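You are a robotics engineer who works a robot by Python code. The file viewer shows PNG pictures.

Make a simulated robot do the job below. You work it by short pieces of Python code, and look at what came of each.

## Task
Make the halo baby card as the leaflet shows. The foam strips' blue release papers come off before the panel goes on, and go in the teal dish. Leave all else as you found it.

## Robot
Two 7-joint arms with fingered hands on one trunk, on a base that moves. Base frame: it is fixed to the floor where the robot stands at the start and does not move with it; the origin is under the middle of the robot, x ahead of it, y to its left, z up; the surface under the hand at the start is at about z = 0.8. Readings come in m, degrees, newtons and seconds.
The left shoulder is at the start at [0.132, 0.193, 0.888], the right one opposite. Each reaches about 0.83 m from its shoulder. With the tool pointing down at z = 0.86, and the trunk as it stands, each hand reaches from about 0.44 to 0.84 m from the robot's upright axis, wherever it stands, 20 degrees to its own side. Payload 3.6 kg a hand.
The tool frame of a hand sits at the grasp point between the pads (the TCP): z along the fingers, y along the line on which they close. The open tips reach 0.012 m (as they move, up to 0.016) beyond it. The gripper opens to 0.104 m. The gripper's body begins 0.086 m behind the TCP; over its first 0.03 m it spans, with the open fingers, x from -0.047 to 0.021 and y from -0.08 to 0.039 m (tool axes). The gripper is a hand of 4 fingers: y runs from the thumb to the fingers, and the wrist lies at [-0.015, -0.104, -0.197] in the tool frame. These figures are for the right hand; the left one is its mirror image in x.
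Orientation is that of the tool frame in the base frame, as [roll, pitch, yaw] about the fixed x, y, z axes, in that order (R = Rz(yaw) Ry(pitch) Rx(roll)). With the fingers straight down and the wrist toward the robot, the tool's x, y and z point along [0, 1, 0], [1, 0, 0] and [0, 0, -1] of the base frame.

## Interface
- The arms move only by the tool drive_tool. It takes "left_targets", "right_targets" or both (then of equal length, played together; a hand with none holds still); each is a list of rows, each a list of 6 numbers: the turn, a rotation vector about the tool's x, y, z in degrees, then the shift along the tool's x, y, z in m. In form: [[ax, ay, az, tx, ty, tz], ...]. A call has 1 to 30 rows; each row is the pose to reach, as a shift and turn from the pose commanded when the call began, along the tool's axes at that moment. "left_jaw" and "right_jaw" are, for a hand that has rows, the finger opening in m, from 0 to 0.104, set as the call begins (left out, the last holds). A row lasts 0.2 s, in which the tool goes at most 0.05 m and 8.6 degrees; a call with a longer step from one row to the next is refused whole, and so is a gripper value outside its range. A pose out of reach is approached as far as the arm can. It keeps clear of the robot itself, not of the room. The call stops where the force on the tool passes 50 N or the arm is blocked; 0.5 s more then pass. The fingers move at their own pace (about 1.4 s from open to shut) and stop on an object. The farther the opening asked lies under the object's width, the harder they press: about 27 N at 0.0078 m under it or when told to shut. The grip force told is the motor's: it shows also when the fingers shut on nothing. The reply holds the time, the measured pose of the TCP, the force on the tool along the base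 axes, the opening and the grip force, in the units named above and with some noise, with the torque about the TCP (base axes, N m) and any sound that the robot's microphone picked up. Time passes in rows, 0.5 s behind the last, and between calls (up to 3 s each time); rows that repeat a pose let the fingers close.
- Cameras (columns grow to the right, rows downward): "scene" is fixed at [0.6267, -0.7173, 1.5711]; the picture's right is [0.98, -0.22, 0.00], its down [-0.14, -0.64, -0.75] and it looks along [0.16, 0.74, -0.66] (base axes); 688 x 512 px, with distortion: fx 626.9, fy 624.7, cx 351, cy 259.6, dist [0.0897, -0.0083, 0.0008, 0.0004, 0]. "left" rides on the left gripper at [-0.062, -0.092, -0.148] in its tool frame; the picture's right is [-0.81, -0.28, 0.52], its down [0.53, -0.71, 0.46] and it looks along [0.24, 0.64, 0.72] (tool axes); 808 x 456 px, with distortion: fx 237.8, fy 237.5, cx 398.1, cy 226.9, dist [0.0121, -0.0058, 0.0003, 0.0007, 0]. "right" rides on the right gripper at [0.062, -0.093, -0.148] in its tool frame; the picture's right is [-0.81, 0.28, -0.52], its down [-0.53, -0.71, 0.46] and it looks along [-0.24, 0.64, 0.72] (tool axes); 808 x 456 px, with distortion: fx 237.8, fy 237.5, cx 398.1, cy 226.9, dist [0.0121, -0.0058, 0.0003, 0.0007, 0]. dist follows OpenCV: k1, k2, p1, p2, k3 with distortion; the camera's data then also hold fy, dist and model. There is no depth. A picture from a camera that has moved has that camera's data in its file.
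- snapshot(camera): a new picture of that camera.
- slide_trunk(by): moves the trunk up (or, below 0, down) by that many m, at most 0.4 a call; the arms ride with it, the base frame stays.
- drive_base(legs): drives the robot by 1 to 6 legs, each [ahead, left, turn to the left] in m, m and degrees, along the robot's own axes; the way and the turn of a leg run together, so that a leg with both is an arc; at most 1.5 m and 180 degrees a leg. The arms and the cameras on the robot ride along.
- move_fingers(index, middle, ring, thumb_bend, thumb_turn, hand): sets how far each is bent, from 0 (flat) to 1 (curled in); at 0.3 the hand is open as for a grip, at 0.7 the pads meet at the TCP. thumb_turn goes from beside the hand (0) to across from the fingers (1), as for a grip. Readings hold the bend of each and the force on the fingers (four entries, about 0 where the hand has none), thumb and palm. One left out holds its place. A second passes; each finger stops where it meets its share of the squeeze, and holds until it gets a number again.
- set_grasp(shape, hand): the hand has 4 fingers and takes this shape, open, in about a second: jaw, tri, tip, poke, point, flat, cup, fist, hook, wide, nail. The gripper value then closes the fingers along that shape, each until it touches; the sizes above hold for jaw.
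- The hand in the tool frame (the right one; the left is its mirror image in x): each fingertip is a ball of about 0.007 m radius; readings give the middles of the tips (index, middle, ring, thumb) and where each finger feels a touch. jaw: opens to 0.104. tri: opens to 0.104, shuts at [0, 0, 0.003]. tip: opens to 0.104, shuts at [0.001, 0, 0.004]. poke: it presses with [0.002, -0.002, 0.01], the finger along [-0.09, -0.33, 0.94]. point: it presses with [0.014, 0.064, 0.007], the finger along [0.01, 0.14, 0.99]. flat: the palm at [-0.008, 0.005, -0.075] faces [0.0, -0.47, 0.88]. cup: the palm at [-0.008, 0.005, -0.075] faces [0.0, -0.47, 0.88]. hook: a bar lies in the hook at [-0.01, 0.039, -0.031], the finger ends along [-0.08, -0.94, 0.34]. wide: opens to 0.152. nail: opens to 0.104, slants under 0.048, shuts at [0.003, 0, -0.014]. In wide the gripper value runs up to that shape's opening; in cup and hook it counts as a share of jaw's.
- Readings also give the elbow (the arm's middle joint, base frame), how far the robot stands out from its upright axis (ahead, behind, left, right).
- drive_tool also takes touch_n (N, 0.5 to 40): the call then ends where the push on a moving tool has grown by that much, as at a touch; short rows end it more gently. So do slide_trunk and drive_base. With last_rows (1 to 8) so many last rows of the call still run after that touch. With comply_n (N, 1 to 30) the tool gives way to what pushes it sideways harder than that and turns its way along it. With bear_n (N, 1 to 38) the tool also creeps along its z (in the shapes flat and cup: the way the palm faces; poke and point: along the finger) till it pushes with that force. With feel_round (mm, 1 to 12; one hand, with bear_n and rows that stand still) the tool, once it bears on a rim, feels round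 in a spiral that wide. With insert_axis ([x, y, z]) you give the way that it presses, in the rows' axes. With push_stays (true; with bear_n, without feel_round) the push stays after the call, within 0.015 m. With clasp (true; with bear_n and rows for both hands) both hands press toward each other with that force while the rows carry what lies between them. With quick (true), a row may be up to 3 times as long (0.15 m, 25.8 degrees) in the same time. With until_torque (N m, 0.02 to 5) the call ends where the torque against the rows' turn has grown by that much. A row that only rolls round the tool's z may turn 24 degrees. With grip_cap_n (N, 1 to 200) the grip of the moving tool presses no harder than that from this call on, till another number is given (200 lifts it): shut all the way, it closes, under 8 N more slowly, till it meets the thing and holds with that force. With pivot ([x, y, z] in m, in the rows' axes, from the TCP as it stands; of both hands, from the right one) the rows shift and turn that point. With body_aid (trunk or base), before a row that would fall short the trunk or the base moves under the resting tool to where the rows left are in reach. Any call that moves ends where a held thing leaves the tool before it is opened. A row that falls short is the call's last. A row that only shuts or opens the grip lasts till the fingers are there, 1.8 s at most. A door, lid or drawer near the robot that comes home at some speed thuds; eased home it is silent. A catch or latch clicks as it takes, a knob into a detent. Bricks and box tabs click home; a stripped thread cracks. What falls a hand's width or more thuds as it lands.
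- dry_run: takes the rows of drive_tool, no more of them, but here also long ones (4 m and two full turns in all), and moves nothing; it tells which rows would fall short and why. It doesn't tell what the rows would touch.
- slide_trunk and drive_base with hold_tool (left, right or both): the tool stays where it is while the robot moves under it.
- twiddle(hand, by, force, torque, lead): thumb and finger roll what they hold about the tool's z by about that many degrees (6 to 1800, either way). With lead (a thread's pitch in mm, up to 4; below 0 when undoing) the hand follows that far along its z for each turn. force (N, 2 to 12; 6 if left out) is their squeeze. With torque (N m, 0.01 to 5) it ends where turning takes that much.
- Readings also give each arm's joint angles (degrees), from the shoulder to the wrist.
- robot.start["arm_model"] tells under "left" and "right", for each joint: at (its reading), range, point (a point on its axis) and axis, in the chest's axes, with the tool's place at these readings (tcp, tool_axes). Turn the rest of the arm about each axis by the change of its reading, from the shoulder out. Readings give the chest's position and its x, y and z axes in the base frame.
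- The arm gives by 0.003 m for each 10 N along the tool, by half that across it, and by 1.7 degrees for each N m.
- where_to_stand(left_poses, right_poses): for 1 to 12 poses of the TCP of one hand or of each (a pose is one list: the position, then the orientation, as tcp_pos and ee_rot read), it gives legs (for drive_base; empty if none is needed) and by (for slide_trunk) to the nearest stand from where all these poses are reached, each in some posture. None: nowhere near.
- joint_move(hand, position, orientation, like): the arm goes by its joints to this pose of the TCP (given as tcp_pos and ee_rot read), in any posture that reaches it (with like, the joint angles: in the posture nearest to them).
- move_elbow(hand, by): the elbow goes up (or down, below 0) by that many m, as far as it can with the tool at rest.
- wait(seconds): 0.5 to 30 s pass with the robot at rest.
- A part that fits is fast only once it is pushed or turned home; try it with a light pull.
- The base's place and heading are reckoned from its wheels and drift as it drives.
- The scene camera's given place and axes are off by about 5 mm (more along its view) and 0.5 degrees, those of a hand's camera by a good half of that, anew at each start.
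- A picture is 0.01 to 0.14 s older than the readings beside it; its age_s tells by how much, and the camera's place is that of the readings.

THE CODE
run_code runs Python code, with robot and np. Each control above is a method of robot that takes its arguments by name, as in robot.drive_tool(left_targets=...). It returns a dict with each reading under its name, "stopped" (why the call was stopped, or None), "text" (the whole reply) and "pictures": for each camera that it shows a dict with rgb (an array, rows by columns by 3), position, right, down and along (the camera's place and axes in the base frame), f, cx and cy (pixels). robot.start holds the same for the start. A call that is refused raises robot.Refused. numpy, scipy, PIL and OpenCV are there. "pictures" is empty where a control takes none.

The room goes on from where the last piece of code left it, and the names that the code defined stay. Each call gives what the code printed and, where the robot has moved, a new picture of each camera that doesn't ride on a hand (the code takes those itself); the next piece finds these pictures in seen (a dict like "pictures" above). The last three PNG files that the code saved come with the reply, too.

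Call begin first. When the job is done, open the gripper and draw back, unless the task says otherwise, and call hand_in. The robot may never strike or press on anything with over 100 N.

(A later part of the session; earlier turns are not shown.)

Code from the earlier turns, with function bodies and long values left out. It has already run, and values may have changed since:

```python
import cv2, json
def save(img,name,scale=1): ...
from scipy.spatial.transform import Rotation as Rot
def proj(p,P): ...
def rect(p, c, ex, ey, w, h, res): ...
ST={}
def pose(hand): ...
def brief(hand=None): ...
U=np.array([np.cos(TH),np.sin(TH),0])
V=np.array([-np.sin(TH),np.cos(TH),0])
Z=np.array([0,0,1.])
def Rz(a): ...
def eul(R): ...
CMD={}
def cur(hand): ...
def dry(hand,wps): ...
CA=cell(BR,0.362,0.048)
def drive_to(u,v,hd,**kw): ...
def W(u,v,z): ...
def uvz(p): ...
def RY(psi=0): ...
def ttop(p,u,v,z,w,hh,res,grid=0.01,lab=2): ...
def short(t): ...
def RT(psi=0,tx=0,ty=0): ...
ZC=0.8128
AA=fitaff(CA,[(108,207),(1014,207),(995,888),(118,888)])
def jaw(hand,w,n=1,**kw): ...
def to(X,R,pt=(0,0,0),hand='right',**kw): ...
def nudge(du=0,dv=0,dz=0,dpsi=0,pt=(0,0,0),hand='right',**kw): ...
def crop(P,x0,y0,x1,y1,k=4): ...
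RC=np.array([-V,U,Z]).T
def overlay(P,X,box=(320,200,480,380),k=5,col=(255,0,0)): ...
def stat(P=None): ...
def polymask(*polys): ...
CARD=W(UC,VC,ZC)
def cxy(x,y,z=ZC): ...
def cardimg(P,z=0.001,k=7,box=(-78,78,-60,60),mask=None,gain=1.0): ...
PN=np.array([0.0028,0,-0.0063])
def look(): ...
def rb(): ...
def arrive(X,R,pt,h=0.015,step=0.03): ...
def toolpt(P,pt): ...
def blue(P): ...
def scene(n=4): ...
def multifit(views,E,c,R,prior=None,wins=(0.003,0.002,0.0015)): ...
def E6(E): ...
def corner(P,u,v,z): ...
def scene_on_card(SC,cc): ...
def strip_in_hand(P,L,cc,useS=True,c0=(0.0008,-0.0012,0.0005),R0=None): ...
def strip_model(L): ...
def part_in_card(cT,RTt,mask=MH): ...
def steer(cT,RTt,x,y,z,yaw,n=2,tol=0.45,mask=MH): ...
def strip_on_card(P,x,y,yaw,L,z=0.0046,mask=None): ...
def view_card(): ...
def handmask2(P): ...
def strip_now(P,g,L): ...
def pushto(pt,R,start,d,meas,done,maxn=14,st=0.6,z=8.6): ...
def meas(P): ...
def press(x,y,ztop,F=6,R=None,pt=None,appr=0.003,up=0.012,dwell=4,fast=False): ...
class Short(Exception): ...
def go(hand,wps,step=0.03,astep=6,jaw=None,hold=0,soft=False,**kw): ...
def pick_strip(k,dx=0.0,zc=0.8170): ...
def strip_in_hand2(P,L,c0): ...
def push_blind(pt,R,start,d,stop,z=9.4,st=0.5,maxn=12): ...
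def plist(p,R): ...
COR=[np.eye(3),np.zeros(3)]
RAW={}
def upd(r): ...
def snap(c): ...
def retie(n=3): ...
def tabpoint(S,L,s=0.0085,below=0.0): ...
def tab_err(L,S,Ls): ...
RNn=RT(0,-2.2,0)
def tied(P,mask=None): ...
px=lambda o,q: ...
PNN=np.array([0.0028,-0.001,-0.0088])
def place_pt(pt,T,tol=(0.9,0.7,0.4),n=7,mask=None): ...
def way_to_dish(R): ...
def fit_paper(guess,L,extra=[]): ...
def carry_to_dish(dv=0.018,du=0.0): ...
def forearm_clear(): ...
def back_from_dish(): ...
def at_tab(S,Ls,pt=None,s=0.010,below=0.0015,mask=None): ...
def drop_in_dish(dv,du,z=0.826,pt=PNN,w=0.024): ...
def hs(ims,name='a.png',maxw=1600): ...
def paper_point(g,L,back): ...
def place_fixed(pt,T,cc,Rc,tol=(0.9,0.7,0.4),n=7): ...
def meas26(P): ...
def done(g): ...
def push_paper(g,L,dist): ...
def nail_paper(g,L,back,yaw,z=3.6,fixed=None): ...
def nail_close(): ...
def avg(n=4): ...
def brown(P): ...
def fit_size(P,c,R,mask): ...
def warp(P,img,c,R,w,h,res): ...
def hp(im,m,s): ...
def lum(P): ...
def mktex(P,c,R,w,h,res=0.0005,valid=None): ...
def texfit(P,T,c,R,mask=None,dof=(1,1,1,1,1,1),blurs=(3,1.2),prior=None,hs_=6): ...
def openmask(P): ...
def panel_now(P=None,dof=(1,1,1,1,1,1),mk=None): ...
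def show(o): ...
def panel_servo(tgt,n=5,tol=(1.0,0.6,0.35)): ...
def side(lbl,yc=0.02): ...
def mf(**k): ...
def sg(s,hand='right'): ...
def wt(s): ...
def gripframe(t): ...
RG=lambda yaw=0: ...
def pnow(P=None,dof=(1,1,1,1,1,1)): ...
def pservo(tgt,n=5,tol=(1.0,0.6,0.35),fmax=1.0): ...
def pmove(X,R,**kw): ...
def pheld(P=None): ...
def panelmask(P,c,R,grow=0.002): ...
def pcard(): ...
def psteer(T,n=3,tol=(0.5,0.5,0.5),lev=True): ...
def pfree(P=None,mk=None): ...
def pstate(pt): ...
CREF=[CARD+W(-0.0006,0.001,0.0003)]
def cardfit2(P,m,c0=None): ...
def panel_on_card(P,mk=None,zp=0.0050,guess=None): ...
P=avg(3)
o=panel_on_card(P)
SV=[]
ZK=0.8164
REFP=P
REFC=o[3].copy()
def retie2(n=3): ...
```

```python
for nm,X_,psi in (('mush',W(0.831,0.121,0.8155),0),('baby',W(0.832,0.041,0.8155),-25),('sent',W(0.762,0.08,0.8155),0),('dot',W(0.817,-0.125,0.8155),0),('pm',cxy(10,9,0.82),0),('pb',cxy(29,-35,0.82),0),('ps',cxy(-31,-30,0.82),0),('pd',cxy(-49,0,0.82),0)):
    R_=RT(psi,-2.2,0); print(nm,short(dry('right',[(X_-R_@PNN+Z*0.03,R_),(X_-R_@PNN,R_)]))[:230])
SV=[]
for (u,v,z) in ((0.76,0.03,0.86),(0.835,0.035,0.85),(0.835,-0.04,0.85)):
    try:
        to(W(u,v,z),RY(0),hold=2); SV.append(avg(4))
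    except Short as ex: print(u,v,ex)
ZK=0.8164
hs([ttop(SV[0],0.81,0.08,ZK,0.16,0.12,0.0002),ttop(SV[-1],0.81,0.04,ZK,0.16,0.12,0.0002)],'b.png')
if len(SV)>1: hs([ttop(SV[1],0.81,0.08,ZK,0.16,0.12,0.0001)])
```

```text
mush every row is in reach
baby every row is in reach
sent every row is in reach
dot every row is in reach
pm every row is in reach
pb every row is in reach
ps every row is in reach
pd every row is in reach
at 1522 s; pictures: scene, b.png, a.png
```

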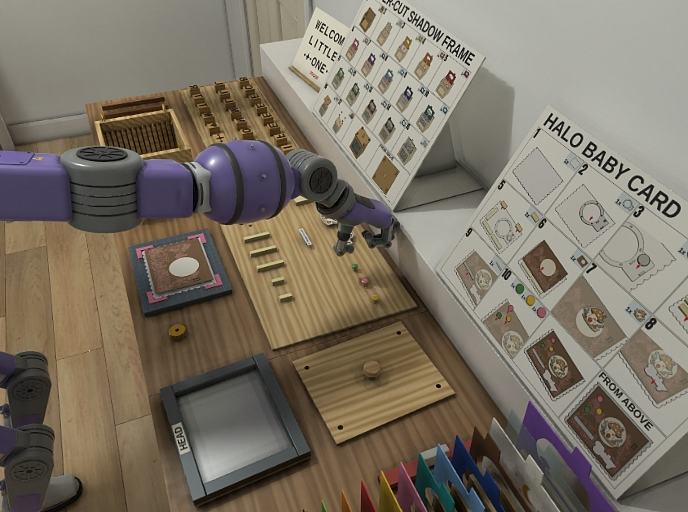

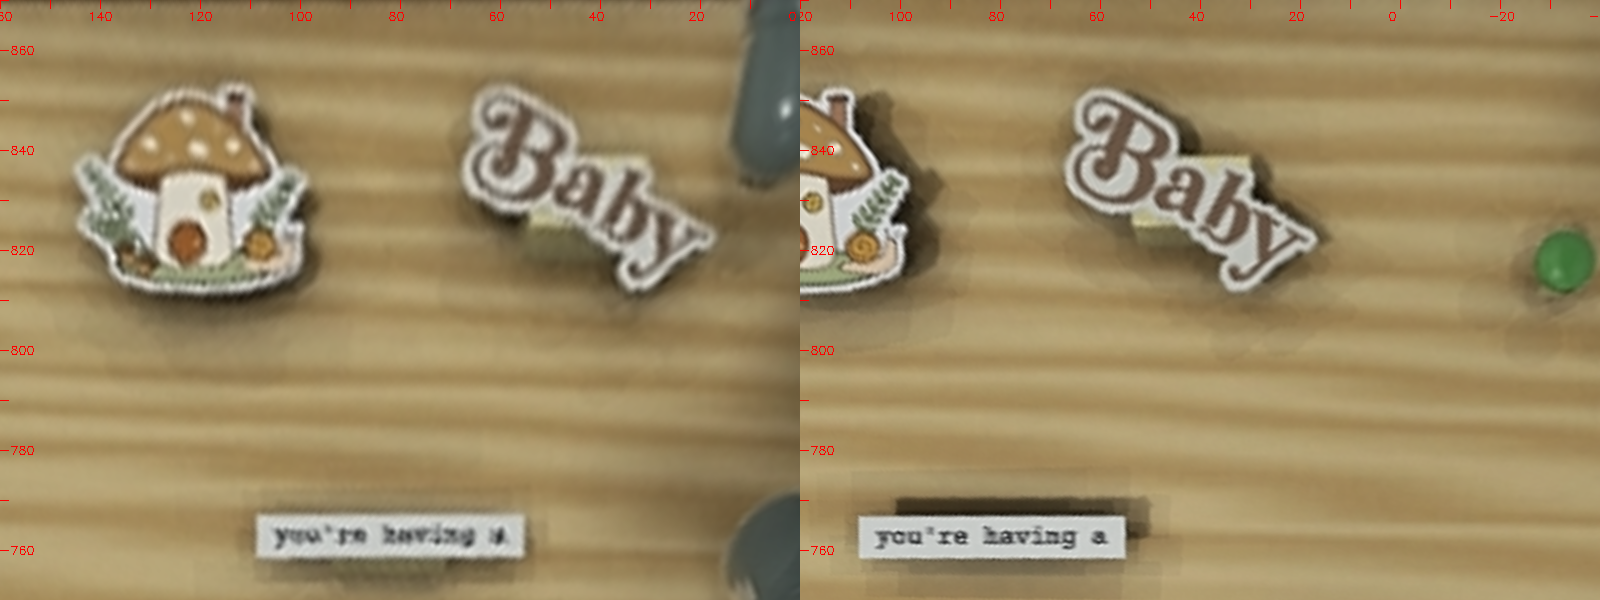

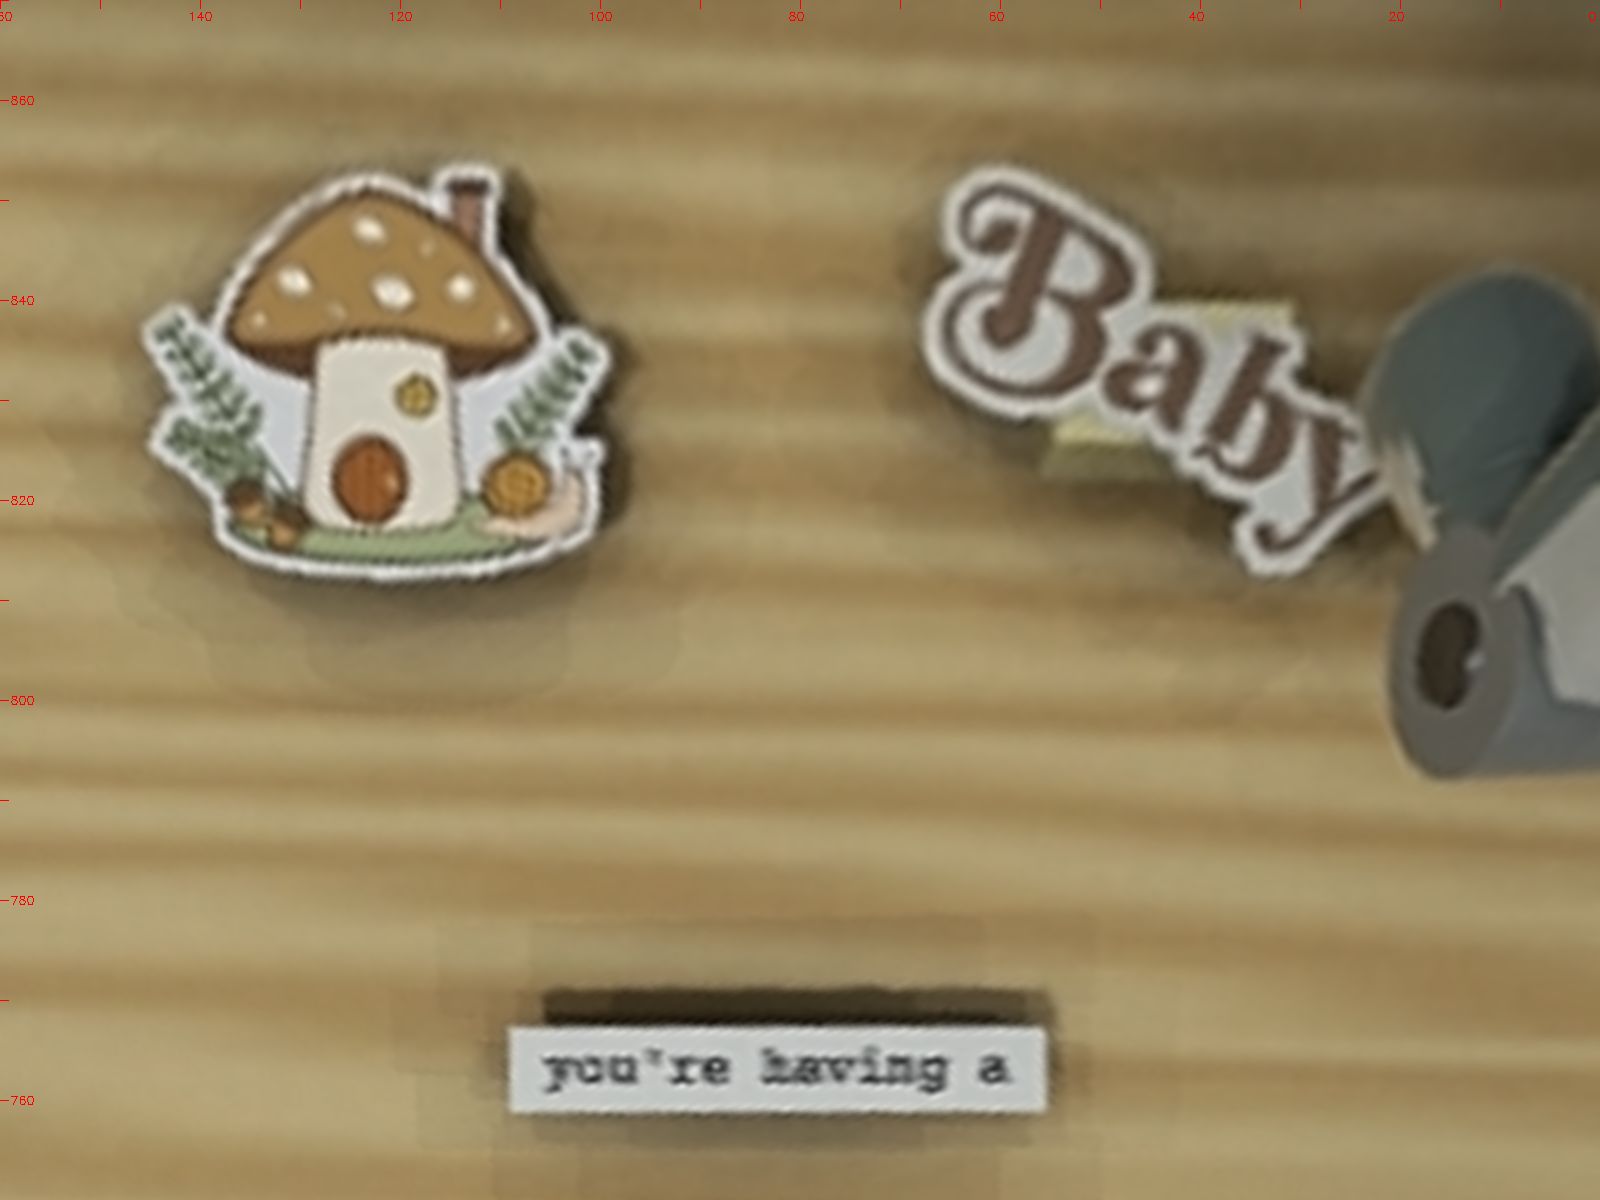

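```python
def mkpart(P,u,v,w,h,poly_uv,res=0.00025,shrink=1):
    c=W(u,v,ZK); T=mktex(P,c,RC,w,h,res); H,Wd=T['t'].shape
    pts=np.array([[Wd/2-(pv-v)/res,H/2-(pu-u)/res] for pu,pv in poly_uv]); m=np.zeros((H,Wd),np.uint8); cv2.fillPoly(m,[pts.round().astype(np.int32)],1)
    T['shape']=m>0; T['valid']=cv2.erode(m,np.ones((2*shrink+1,)*2,np.uint8))>0; T['c0']=c; T['rgb']=warp(P,P['rgb'],c,RC,w,h,res); T['poly']=np.array([[-(pv-v),pu-u,0] for pu,pv in poly_uv]); return T
px=lambda L:[(0.87-y*1e-4,0.16-x*1e-4) for x,y in L]
TM=mkpart(SV[1],0.8325,0.1222,0.054,0.048,px([(372,172),(420,182),(440,175),(470,166),(500,175),(497,255),(530,295),(552,335),(585,330),(610,352),(590,395),(560,435),(600,440),(600,520),(570,550),(480,570),(380,578),(280,570),(225,548),(213,500),(152,445),(165,410),(190,405),(143,325),(178,305),(212,335),(222,290),(290,215)]))
TS=mkpart(SV[1],0.7631,0.0822,0.060,0.014,px([(510,1026),(1046,1026),(1046,1112),(510,1112)]))
imB=ttop(SV[2],0.832,0.041,ZK,0.064,0.052,0.00005)
hs([imB])
```

```text
at 1522 s; pictures: a.png
```

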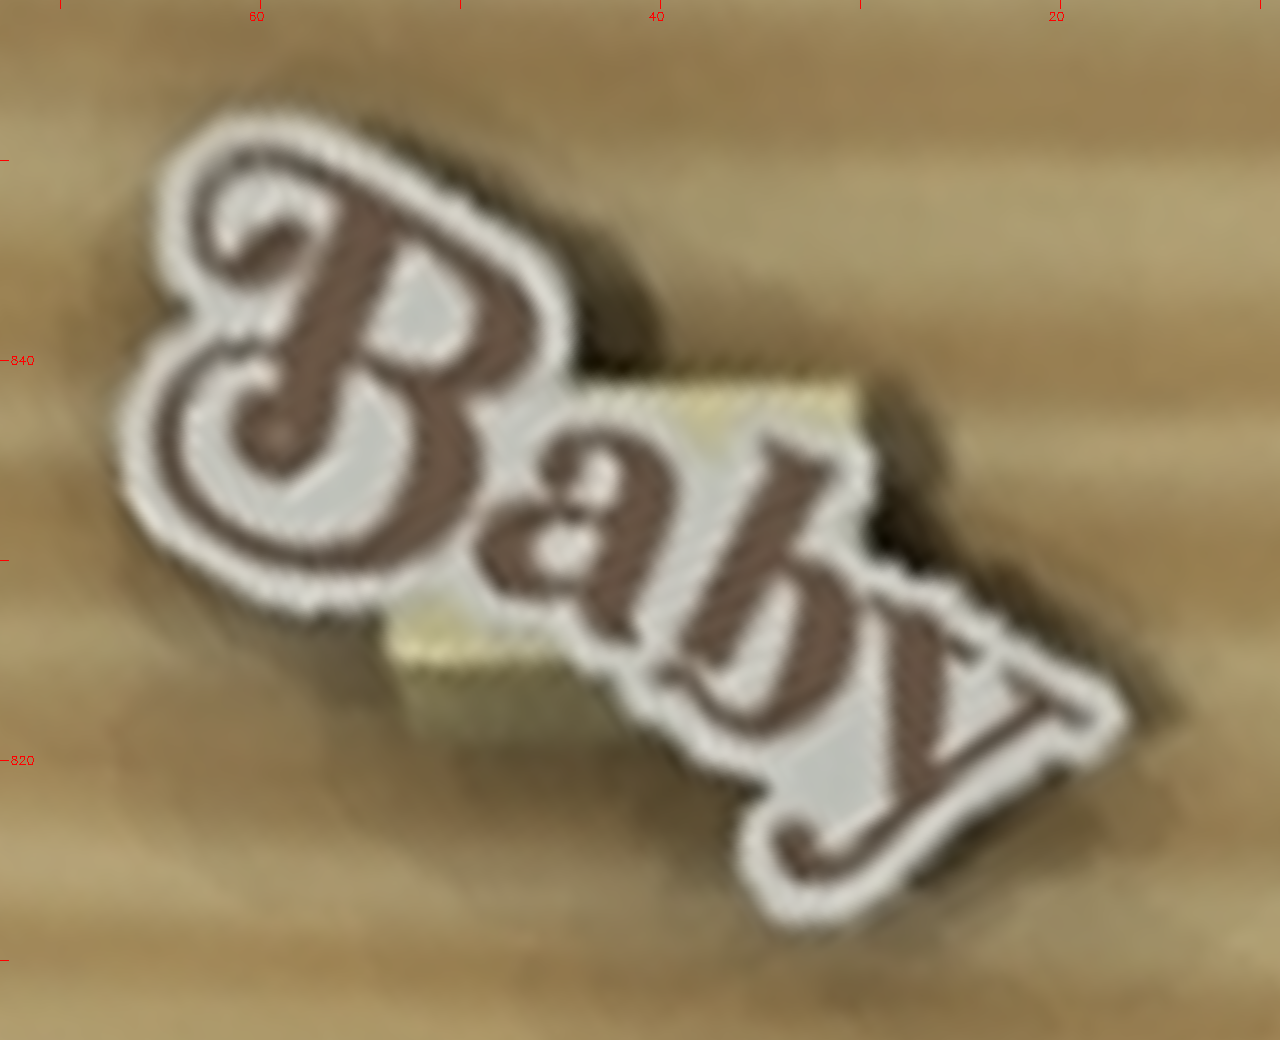

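```python
pb=[(260,112),(320,120),(400,165),(480,210),(545,250),(575,310),(575,385),(640,400),(690,440),(712,455),(740,405),(790,405),(850,425),(877,465),(865,540),(890,565),(955,590),(1020,645),(1105,680),(1130,715),(1100,760),(1050,765),(970,815),(890,890),(830,920),(780,915),(738,865),(745,815),(770,790),(690,760),(630,705),(590,668),(550,635),(480,628),(440,590),(385,605),(310,610),(220,580),(150,530),(118,450),(135,375),(195,305),(160,260),(160,190),(200,135)]
TB=mkpart(SV[2],0.832,0.041,0.058,0.048,[(0.858-y*5e-5,0.073-x*5e-5) for x,y in pb])
gx,gy=np.meshgrid(np.arange(-80,80,1/8),np.arange(64,-64,-1/8)); LV0=cv2.remap(CA,(np.stack([gx,gy,np.ones_like(gx)],-1)@AA)[...,0].astype(np.float32),(np.stack([gx,gy,np.ones_like(gx)],-1)@AA)[...,1].astype(np.float32),cv2.INTER_CUBIC)
from scipy.optimize import minimize
def lsample(T,x,y,a,img):
    H,Wd=T['t'].shape; X_,Y_=np.meshgrid((np.arange(Wd)-Wd/2)*T['res']*1000,-(np.arange(H)-H/2)*T['res']*1000); ca,sa=np.cos(np.radians(a)),np.sin(np.radians(a))
    xx=x+ca*X_-sa*Y_; yy=y+sa*X_+ca*Y_; return cv2.remap(img,((xx+80)*8).astype(np.float32),((64-yy)*8).astype(np.float32),cv2.INTER_LINEAR)
def ncc(a,b,m): a=a[m]-a[m].mean(0); b=b[m]-b[m].mean(0); return (a*b).sum()/np.sqrt((a*a).sum()*(b*b).sum())
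Lf=LV0.astype(np.float32)
sil=cv2.GaussianBlur(cv2.erode(TB['shape'].astype(np.uint8),np.ones((5,5),np.uint8)).astype(np.float32),(0,0),4); mB=cv2.dilate(TB['shape'].astype(np.uint8),np.ones((17,17),np.uint8))>0
s=minimize(lambda p:-ncc(sil,lsample(TB,*p,Lf[...,2]),mB),[28,-33,25],method='Nelder-Mead',options=dict(initial_simplex=np.array([[28,-33,25],[30,-33,25],[28,-31,25],[28,-33,29]]))); GB=s.x; print('baby',s.x,s.fun)
tm=cv2.GaussianBlur(TM['rgb'].astype(np.float32),(0,0),4); mM=cv2.erode(TM['shape'].astype(np.uint8),np.ones((9,9),np.uint8))>0
s=minimize(lambda p:-ncc(tm,lsample(TM,*p,Lf),mM),[10,9,0],method='Nelder-Mead',options=dict(initial_simplex=np.array([[10,9,0],[12,9,0],[10,11,0],[10,9,3]]))); GM=s.x; print('mush',s.x,s.fun)
sil=cv2.GaussianBlur(cv2.erode(TS['shape'].astype(np.uint8),np.ones((5,5),np.uint8)).astype(np.float32),(0,0),4)
s=minimize(lambda p:-ncc(sil,lsample(TS,*p,Lf[...,2]),np.ones(sil.shape,bool)),[-31,-30,0],method='Nelder-Mead',options=dict(initial_simplex=np.array([[-31,-30,0],[-30,-30,0],[-31,-29,0],[-31,-30,2]]))); GS=s.x; print('sent',s.x,s.fun)
GD={}
for nm,(x,y) in dict(pink=(-45,34),yellow=(-31,16),green=(-49,0)).items():
    m=((gx-x)**2+(gy-y)**2<64); ref=Lf[(gx-x)**2+(gy-y)**2<6].mean(0); bg=np.array([95,70,55.]); w=np.clip(((Lf-bg)@(ref-bg))/((ref-bg)@(ref-bg))-0.4,0,0.4)*m
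    if nm=='green': w=np.clip(Lf[...,1]-Lf[...,0]-5,0,20)*m
    GD[nm]=np.array([(w*gx).sum()/w.sum(),(w*gy).sum()/w.sum()])
print(GD)
o_=LV0.copy()
for T,g in ((TB,GB),(TM,GM),(TS,GS)):
    q=T['poly']@Rz(g[2]).T*1000+[g[0],g[1],0]; cv2.polylines(o_,[np.c_[(q[:,0]+80)*8,(64-q[:,1])*8].round().astype(np.int32)],True,(255,0,0),1)
for g in GD.values(): cv2.circle(o_,(int((g[0]+80)*8),int((64-g[1])*8)),48,(0,0,255),1)
save(o_,'a.png')
```

```text
baby [ 29.8483 -32.8788  27.9403] -0.9829483032226562
mush [10.817   8.7372 -0.2165] -0.9561830163002014
sent [-31.1938 -29.8724  -0.1444] -0.976809024810791
{'pink': array([-44.9544,  34.0884]), 'yellow': array([-30.9578,  16.1219]), 'green': array([-49.1809,   0.0826])}
at 1522 s; pictures: a.png
```

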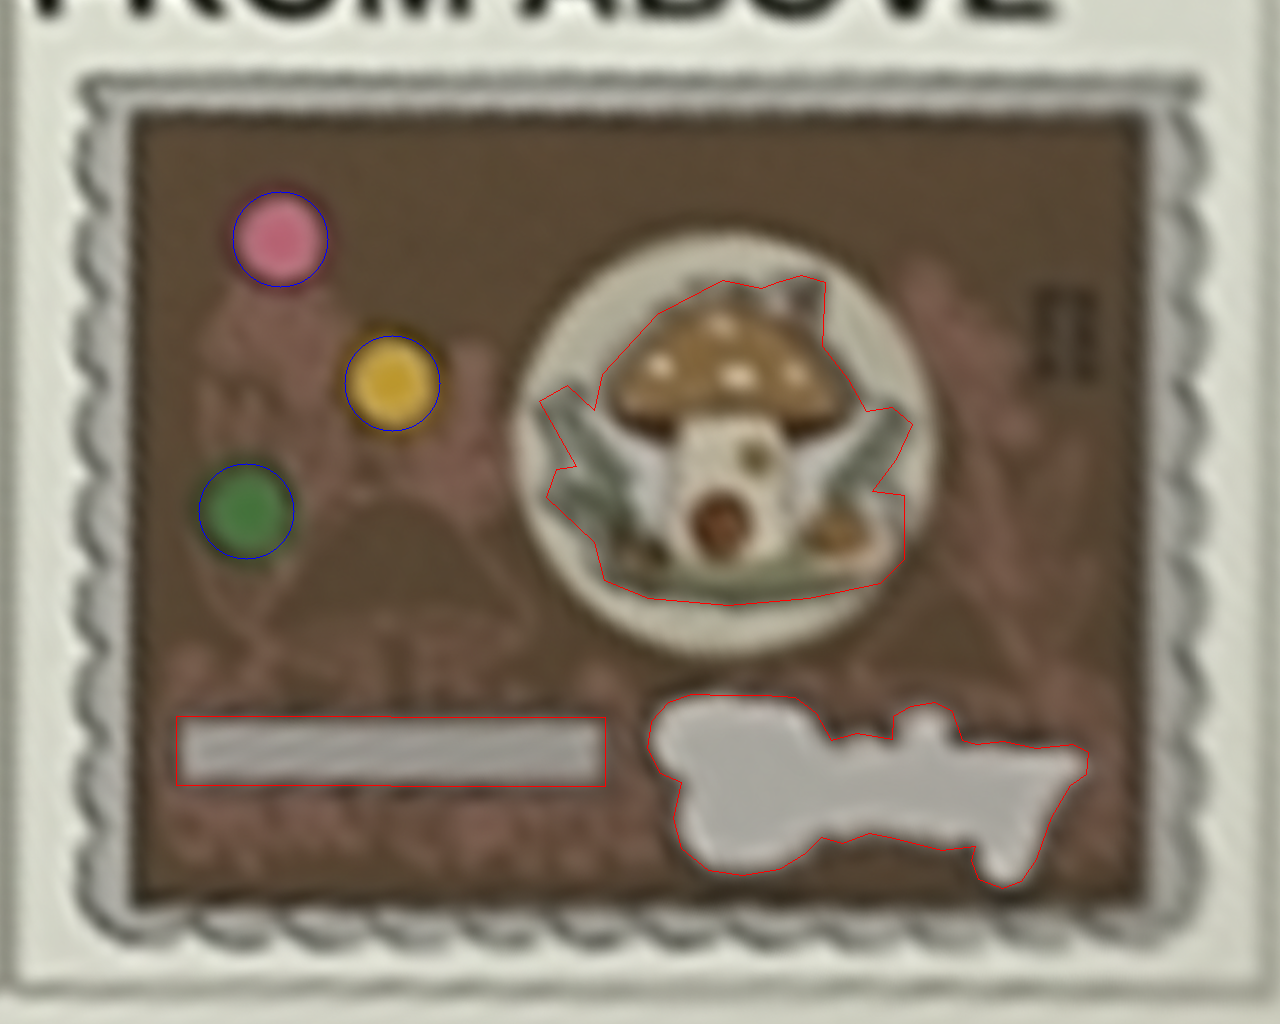

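```python
def nailmask(P):
    m=polymask([(420,238),(430,190),(470,150),(808,150),(808,456),(595,456),(555,360),(490,312),(455,322),(425,325),(412,305),(416,270)])
    t=np.array(ST['right_fingertips'])
    def blob(X,r): 
        q=proj(P,toolpt(P,X))[0]; rr=int(r*237/np.linalg.norm(toolpt(P,X)-P['position'])+1.5); cv2.circle(m,(int(q[0]),int(q[1])),rr,1,-1); return (int(q[0]),int(q[1])),rr
    q,rr=blob(t[0],0.009); cv2.line(m,q,(450,190),1,2*rr+2)
    q,rr=blob(t[3],0.009); q2,r2=blob(t[3]+[0,-0.019,-0.006],0.0125); cv2.line(m,q,q2,1,2*rr); cv2.line(m,q2,(430,300),1,2*r2)
    return m
def partfit(T,c,R,P=None,dof=(1,1,0,0,0,1),blurs=(4,2),mk=None,prior=None):
    P=P or look(); c,R,sc,fr=texfit(P,T,c,R,nailmask(P) if mk is None else mk,dof=dof,blurs=blurs,hs_=16,prior=prior); return c,R,P,sc,fr
jaw('right',0.002,7,grip_cap_n=5)
to(W(0.80,0.10,0.85),RNn,PN); arrive(W(0.8325,0.1222,0.8185),RNn,PN,h=0.012); nudge(dz=-0.005,step=0.003,hold=2)
log=[]
for i in range(14):
    P=look(); zz=toolpt(P,PN)[2]; f=max(ST['right_finger forces']); log.append((round(uvz(cur('right')[0]+RNn@PN)[2],4),round(zz,4),f))
    if f>0.6: break
    nudge(dz=-0.0005,hold=2)
print(log); stat(); print([round(toolpt(look(),PN)[2],4) for i in range(3)])
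nudge(dz=0.012,step=0.004)
```

```text
[(np.float64(0.8207), np.float64(0.8216), 0.1), (np.float64(0.8202), np.float64(0.8213), 0.1), (np.float64(0.8197), np.float64(0.8191), 0.1), (np.float64(0.8192), np.float64(0.8194), 0.1), (np.float64(0.8187), np.float64(0.8193), 0.1), (np.float64(0.8182), np.float64(0.8193), 0.1), (np.float64(0.8177), np.float64(0.8175), 0.1), (np.float64(0.8172), np.float64(0.8177), 0.1), (np.float64(0.8167), np.float64(0.8169), 0.1), (np.float64(0.8162), np.float64(0.8157), 0.1), (np.float64(0.8157), np.float64(0.816), 0.1), (np.float64(0.8152), np.float64(0.8157), 0.1), (np.float64(0.8147), np.float64(0.8157), 0.1), (np.float64(0.8142), np.float64(0.8157), 0.1)]
w 0.0003 ff [0.1, 0.0, 0.0, 0.0, 0.0, 0.0] F [1.37, -0.02, 6.86] touch None 
[np.float64(0.8156), np.float64(0.8156), np.float64(0.8156)]
at 1541 s; pictures: scene
```

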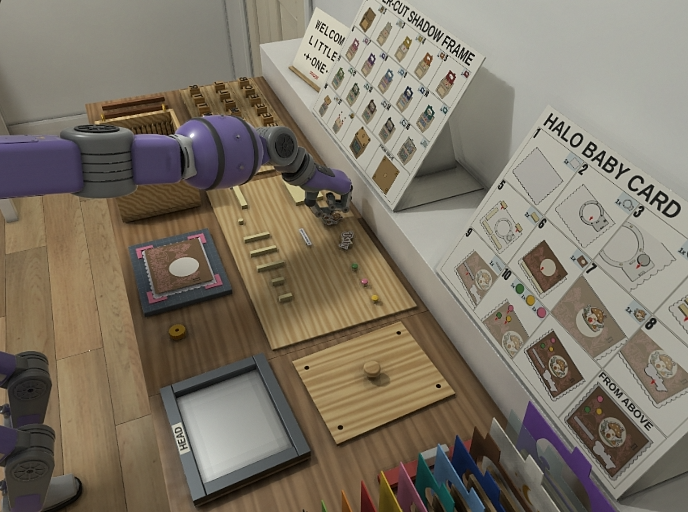

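```python
jaw('right',0.048,8,grip_cap_n=5); print(ST['right_fingertips'])
PNW=np.array([0.0015,0.0003,-0.0085]); RW=RT(0,-0.8,0)
to(W(0.8325,0.1215,0.826),RW,PNW,hold=2); rb()
CUR=[TM['c0'].copy(),RC.copy()]
def onstand(T,gp,z,pt,yaw=0,n=4,tol=(0.8,0.6,0.35)):
    # bring tool point pt to the part's point gp (part axes, m) at height z
    for i in range(n+1):
        c,R,P,sc,fr=partfit(T,CUR[0],CUR[1]); 
        if sc>0.8: CUR[0],CUR[1]=c,R
        tgt=CUR[0]+CUR[1]@np.array([*gp,0]); tgt[2]=z; d=uvz(tgt-toolpt(P,pt))*1000; F=ST['right_mean force']
        print('  part',uvz(c),round(eul(RC.T@R)[2],1),sc,fr,'to go',d.round(1),'Fz',F[2])
        if (np.abs(d)<np.array(tol)[[1,0,2]]).all() or i==n or F[2]>1.5: return P
        d=d*(1.0 if np.linalg.norm(d)>3 else 0.6)/1000; nudge(du=d[0],dv=d[1],dz=d[2],step=0.004,hold=2)
P=onstand(TM,(0.001,0),0.821,PNW,n=2)
im=P['rgb'].copy(); mk=nailmask(P)>0; im[mk]=im[mk]//4*3+np.array([50,0,0],np.uint8); Q=dict(P); Q['rgb']=im
save(overlay(Q,CUR[0]+TM['poly']@CUR[1].T,box=(330,200,460,340),k=7),'a.png')
```

```text
[[0.0011, 0.0305, -0.0135], [-0.008, -0.004, -0.0482], [-0.025, -0.0085, -0.0559], [0.0011, -0.032, -0.0142]]
  part [0.8326 0.1214 0.8164] 0.1 0.975 0.43 to go [ 2.9 -1.9 -4.6] Fz -0.23
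!! stopped: None err 0.0066 0.1
  part [0.8325 0.1214 0.8164] -0.1 0.975 0.43 to go [ 2.8 -1.8 -4.7] Fz -0.23
  part [0.832  0.1217 0.8164] -0.1 0.97 0.43 to go [ 3.5 -0.8 -1.3] Fz -0.23
at 1546 s; pictures: scene, a.png
```

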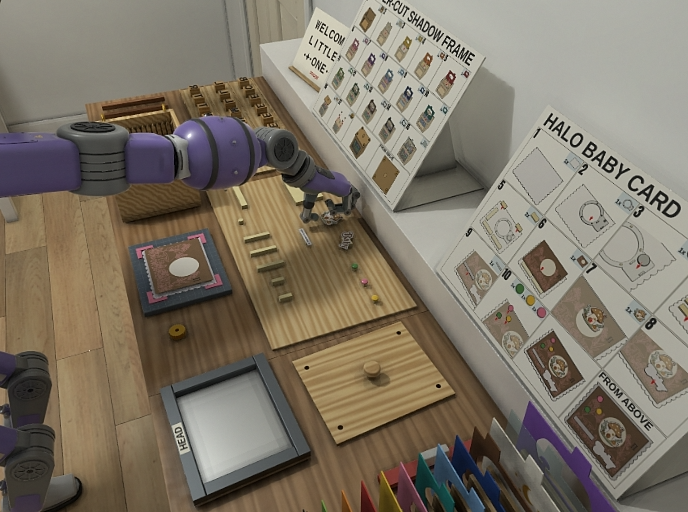

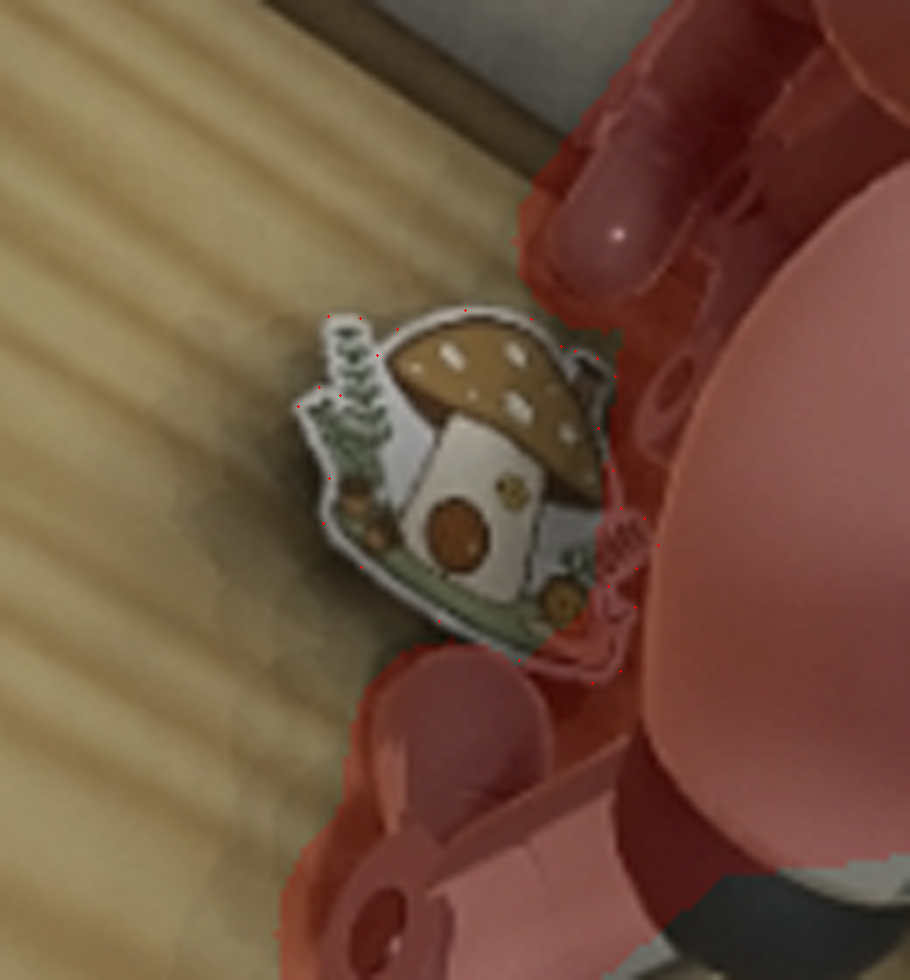

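```python
wt(0.6); brief('right'); print(ST['right_mean force'],ST['right_touch'],ST['right_fingertips']); print({k:v for k,v in RAW.items() if 'reach' in k or 'short' in k})
print(uvz(cur('right')[0]),uvz(pose('right')[0]))
Q=scene(4); save(crop(Q,280,150,400,260,8),'a.png')
```

```text
right pos [0.7932 0.2641 0.8138] rot [178.9    0.1  100.06] F [0.7, 0.1, -0.8] w 0.0484 gf 0.1 ff [0.0, 0.0, 0.0, 0.0, 0.1, 0.0] q [104.6, -7.0, -103.7, 9.9, -97.8, 38.8, -152.6] elb [0.4273, 0.1275, 1.0833]
t 1546.2 stopped None
[-0.13, -0.52, -0.18] [[0.0018, 0.06, -0.0383], None, None, None] [[0.0011, 0.0305, -0.0135], [-0.008, -0.004, -0.0482], [-0.025, -0.0085, -0.0559], [0.0011, -0.032, -0.0142]]
{'right hand out of reach, approached as far as the arm can': 'row 2 (row 2: the arm is stretched; short by 0.004 m and 0.0 degrees)'}
[0.8322 0.1191 0.8133] [0.8275 0.1195 0.8138]
at 1546 s; pictures: scene, a.png
```

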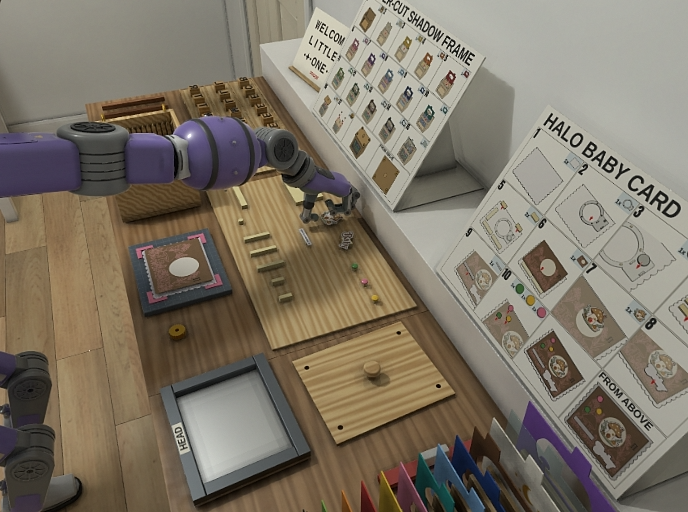

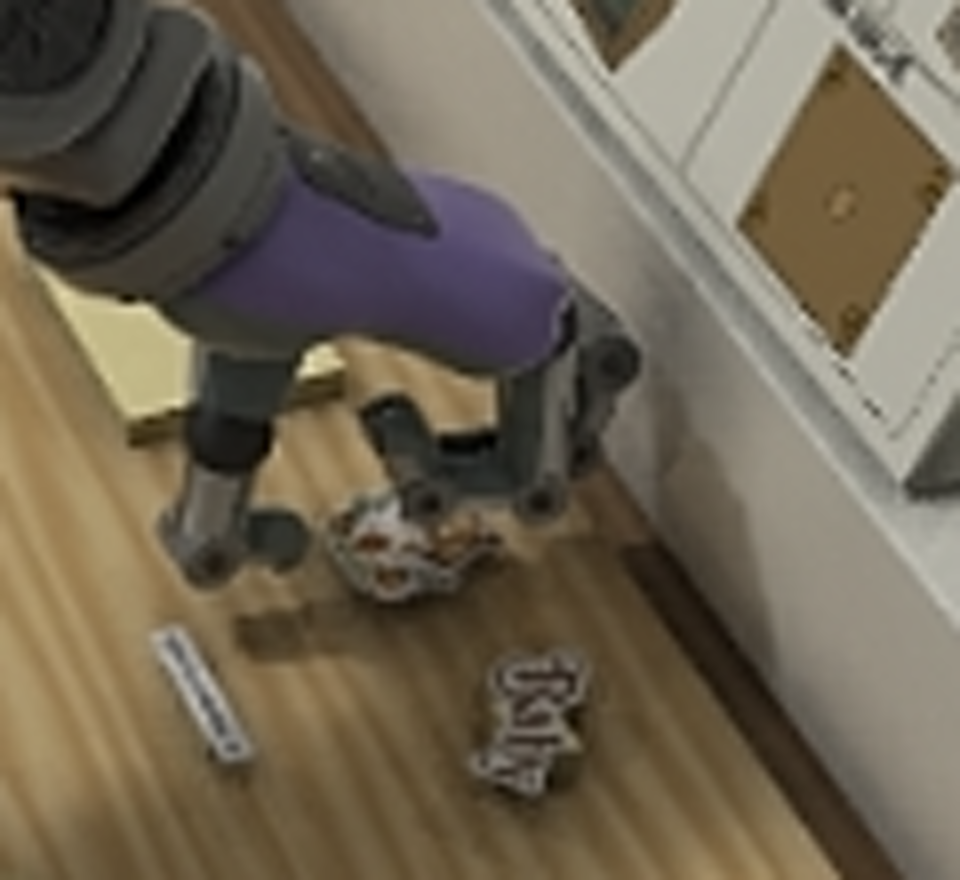

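```python
CMD.clear(); rb(); to(W(0.79,0.11,0.85),RW,PNW); to(W(0.70,0.06,0.95),RW,PNW)
r=upd(robot.slide_trunk(by=-0.07)); CMD.clear(); print(r['stopped'],uvz(pose('right')[0]),uvz(pose('left')[0])); rb()
jaw('right',0.0445,4); print(ST['right_fingertips'])
for nm,X_,psi in (('mush',W(0.84,0.121,0.812),0),('baby',W(0.84,0.041,0.812),-25),('dot',W(0.825,-0.125,0.812),0),('pm',cxy(10,9,0.82),0),('pb',cxy(29,-35,0.82),0),('pb',cxy(29,-35,0.85),0),('ps',cxy(-31,-30,0.85),0),('pd',cxy(-49,0,0.82),0)):
    R_=RT(psi,-2.2,0); print(nm,short(dry('right',[(X_-R_@PNN,R_)]))[:230])
to(W(0.80,0.11,0.85),RW,PNW); r=to(W(0.829,0.1212,0.828),RW,PNW,step=0.01,touch_n=2.5); print(r['stopped']); rb()
P=onstand(TM,(0.001,-0.0005),0.821,PNW,n=3); wt(0.6); print(ST['right_mean force'],ST['right_finger forces'],ST['right_touch'],ST['right_joint angles'])
```

```text
None [0.6988 0.0559 0.8728] [0.5604 0.6127 1.1294]
[[0.001, 0.0305, -0.0133], [-0.008, -0.004, -0.0482], [-0.0254, -0.0083, -0.0557], [0.001, -0.0294, -0.015]]
mush every row is in reach
baby every row is in reach
dot every row is in reach
pm every row is in reach
pb every row is in reach
pb right hand would fall short: row 1 (row 1: joint 4 at its end (1 is at the shoulder); short by 0.01 m and 0.0 degrees; the last pose is in reach with the trunk moved by 0.05 m; with body_aid the robot looks for a place from which 
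ps every row is in reach
pd every row is in reach
None
  part [0.8329 0.1223 0.8164] -0.3 0.972 0.4 to go [ 1.1 -1.2 -4.9] Fz -0.32
  part [0.8318 0.1217 0.8164] -0.2 0.968 0.4 to go [ 0.2 -0.4 -0.6] Fz -0.03
  part [0.8327 0.1212 0.8164] -0.0 0.971 0.41 to go [-0.5  1.  -0.7] Fz 0.36
  part [0.8327 0.122  0.8164] -0.2 0.968 0.4 to go [ 0.2 -0.4 -0.8] Fz -0.17
[-0.3, 0.32, 0.03] [0.0, 0.0, 0.0, 0.0, 0.1, 0.0] [[0.0018, 0.06, -0.0383], None, None, None] [114.5, 8.0, -91.4, 41.5, -119.2, 52.1, -135.4]
at 1558 s; pictures: scene
```

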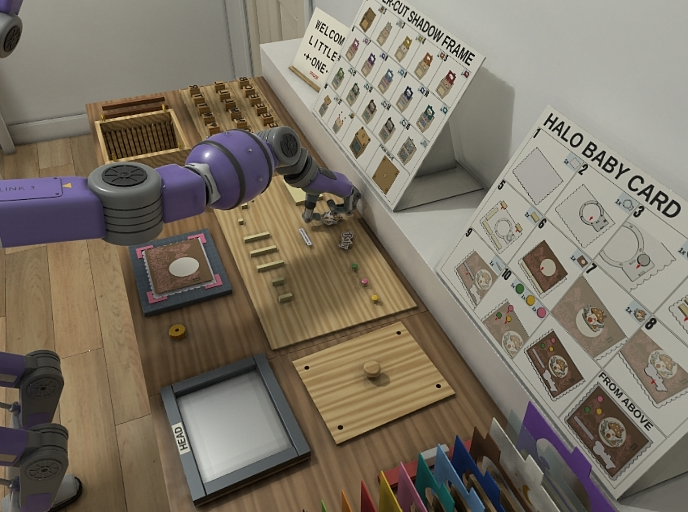

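```python
RAW.pop('right_touch',None); ST.pop('right_touch',None)
P=onstand(TM,(0.001,0.0),0.8175,PNW,n=1); P=onstand(TM,(0.001,0.0),0.8143,PNW,n=4); wt(0.5); print(ST['right_mean force'],ST['right_finger forces'],ST.get('right_touch'))
c,R,P,sc,fr=partfit(TM,CUR[0],CUR[1]); Rt=P['tcp'][1]; c0=Rt.T@(c-P['tcpb']); R0=Rt.T@R; print(c0*1000)
save(crop(P,330,200,460,340,6),'a.png')
```

```text
part [0.8328 0.122  0.8164] -0.2 0.969 0.4 to go [ 0.8 -0.4 -4.1] Fz 0.03
  part [0.8332 0.1216 0.8164] 0.0 0.963 0.38 to go [ 0.3 -0.2  0.3] Fz -0.07
  part [0.8332 0.1216 0.8164] 0.0 0.963 0.38 to go [ 0.3 -0.2 -2.9] Fz -0.07
  part [0.8321 0.122  0.8164] 0.1 0.962 0.38 to go [ 0.   0.4 -1.3] Fz -0.14
  part [0.8329 0.1214 0.8164] -0.0 0.96 0.38 to go [-0.5  0.7 -0.7] Fz 0.11
  part [0.8323 0.1215 0.8164] 0.1 0.959 0.37 to go [-0.6  0.6  0.2] Fz 0.4
[0.37, -0.36, -0.05] [0.1, 0.1, 0.0, 0.0, 0.0, 0.0] None
[  2.9141  -0.1507 -10.8297]
at 1561 s; pictures: scene, a.png
```

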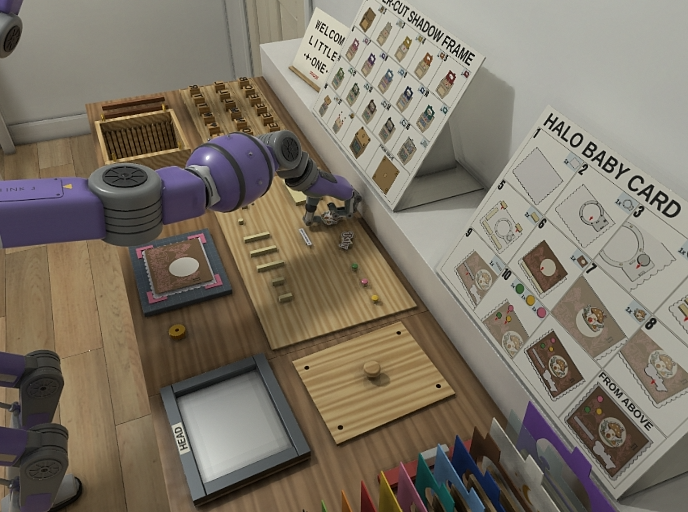

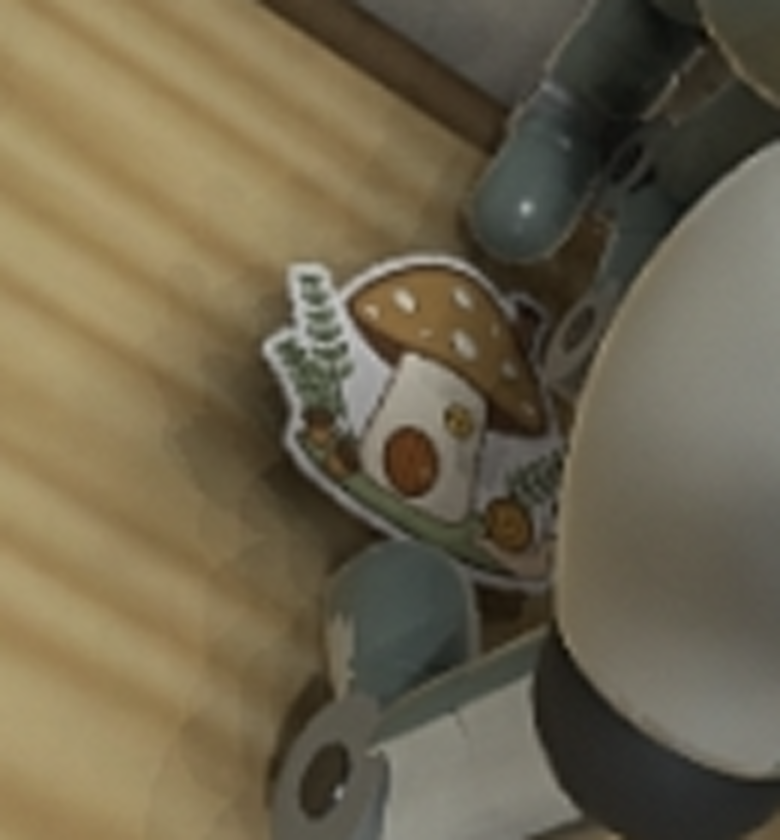

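```python
def held(T,cT,RTt,P=None,dof=(1,1,1,1,1,1),zw=1.0):
    P=P or look(); Rt=P['tcp'][1]; c=toolpt(P,cT); R=Rt@RTt
    pr=lambda cc,Rn: np.r_[(Rt.T@(cc-c))[2]*1000*0.03*zw,np.degrees(Rot.from_matrix(R.T@Rn).as_rotvec()[:2])*0.004]
    c1,R1,P,sc,fr=partfit(T,c,R,P,dof=dof,prior=pr); cN,RN_=Rt.T@(c1-P['tcpb']),Rt.T@R1
    print('  in hand',(cN*1000).round(1),np.degrees(Rot.from_matrix(RTt.T@RN_).as_rotvec()).round(1),'z',round(c1[2],4),sc,fr); return cN,RN_,P,sc
r=jaw('right',0.026,9,grip_cap_n=4); stat(); ims=[]
cT,RTt,P,sc=held(TM,c0,R0); ims.append(crop(P,340,210,450,330,4))
for i in range(4):
    if r['stopped']: break
    r=nudge(dz=0.0013,hold=2); stat(); cT,RTt,P,sc=held(TM,c0,R0)
    if i%2: ims.append(crop(P,340,210,450,330,4))
hs(ims)
```

```text
w 0.0343 ff [5.0, 0.0, 0.1, 0.1, 4.4, 0.0] F [0.02, -0.25, 2.38] touch [[0.001, 0.02, -0.0091], [0.0022, -0.0204, -0.01]] 
  in hand [ 2.8 -0.4 -9.9] [-0.1  0.  -0.1] z 0.8169 0.963 0.32
w 0.0338 ff [5.2, 0.1, 0.0, 0.0, 2.9, 0.1] F [0.35, 0.14, 1.28] touch [[-0.0003, 0.0198, -0.0089], [0.0014, -0.0196, -0.0095]] 
  in hand [ 2.9 -0.5 -9.8] [-0.2  0.1 -0.2] z 0.8171 0.964 0.32
w 0.0339 ff [5.3, 0.0, 0.1, 0.1, 3.0, 0.0] F [0.9, 0.06, 0.67] touch [[-0.001, 0.0199, -0.0082], [0.0029, -0.0206, -0.0089]] 
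  in hand [ 2.8 -0.5 -9.7] [-0.2 -0.  -0.2] z 0.817 0.965 0.32
w 0.0336 ff [5.7, 0.0, 0.0, 0.0, 4.6, 0.0] F [-0.19, -0.17, 0.07] touch [[-0.0002, 0.0197, -0.0088], [0.005, -0.0196, -0.0088]] 
  in hand [ 3.  -0.9 -9.8] [ 0.1  0.  -0.6] z 0.8181 0.965 0.32
w 0.0336 ff [5.7, 0.1, 0.1, 0.0, 4.6, 0.0] F [-0.39, 0.26, 0.32] touch [[-0.001, 0.0198, -0.0091], [0.0042, -0.0201, -0.0091]] 
  in hand [ 3.  -1.  -9.8] [ 0.1  0.1 -0.6] z 0.8192 0.964 0.32
at 1567 s; pictures: scene, a.png
```

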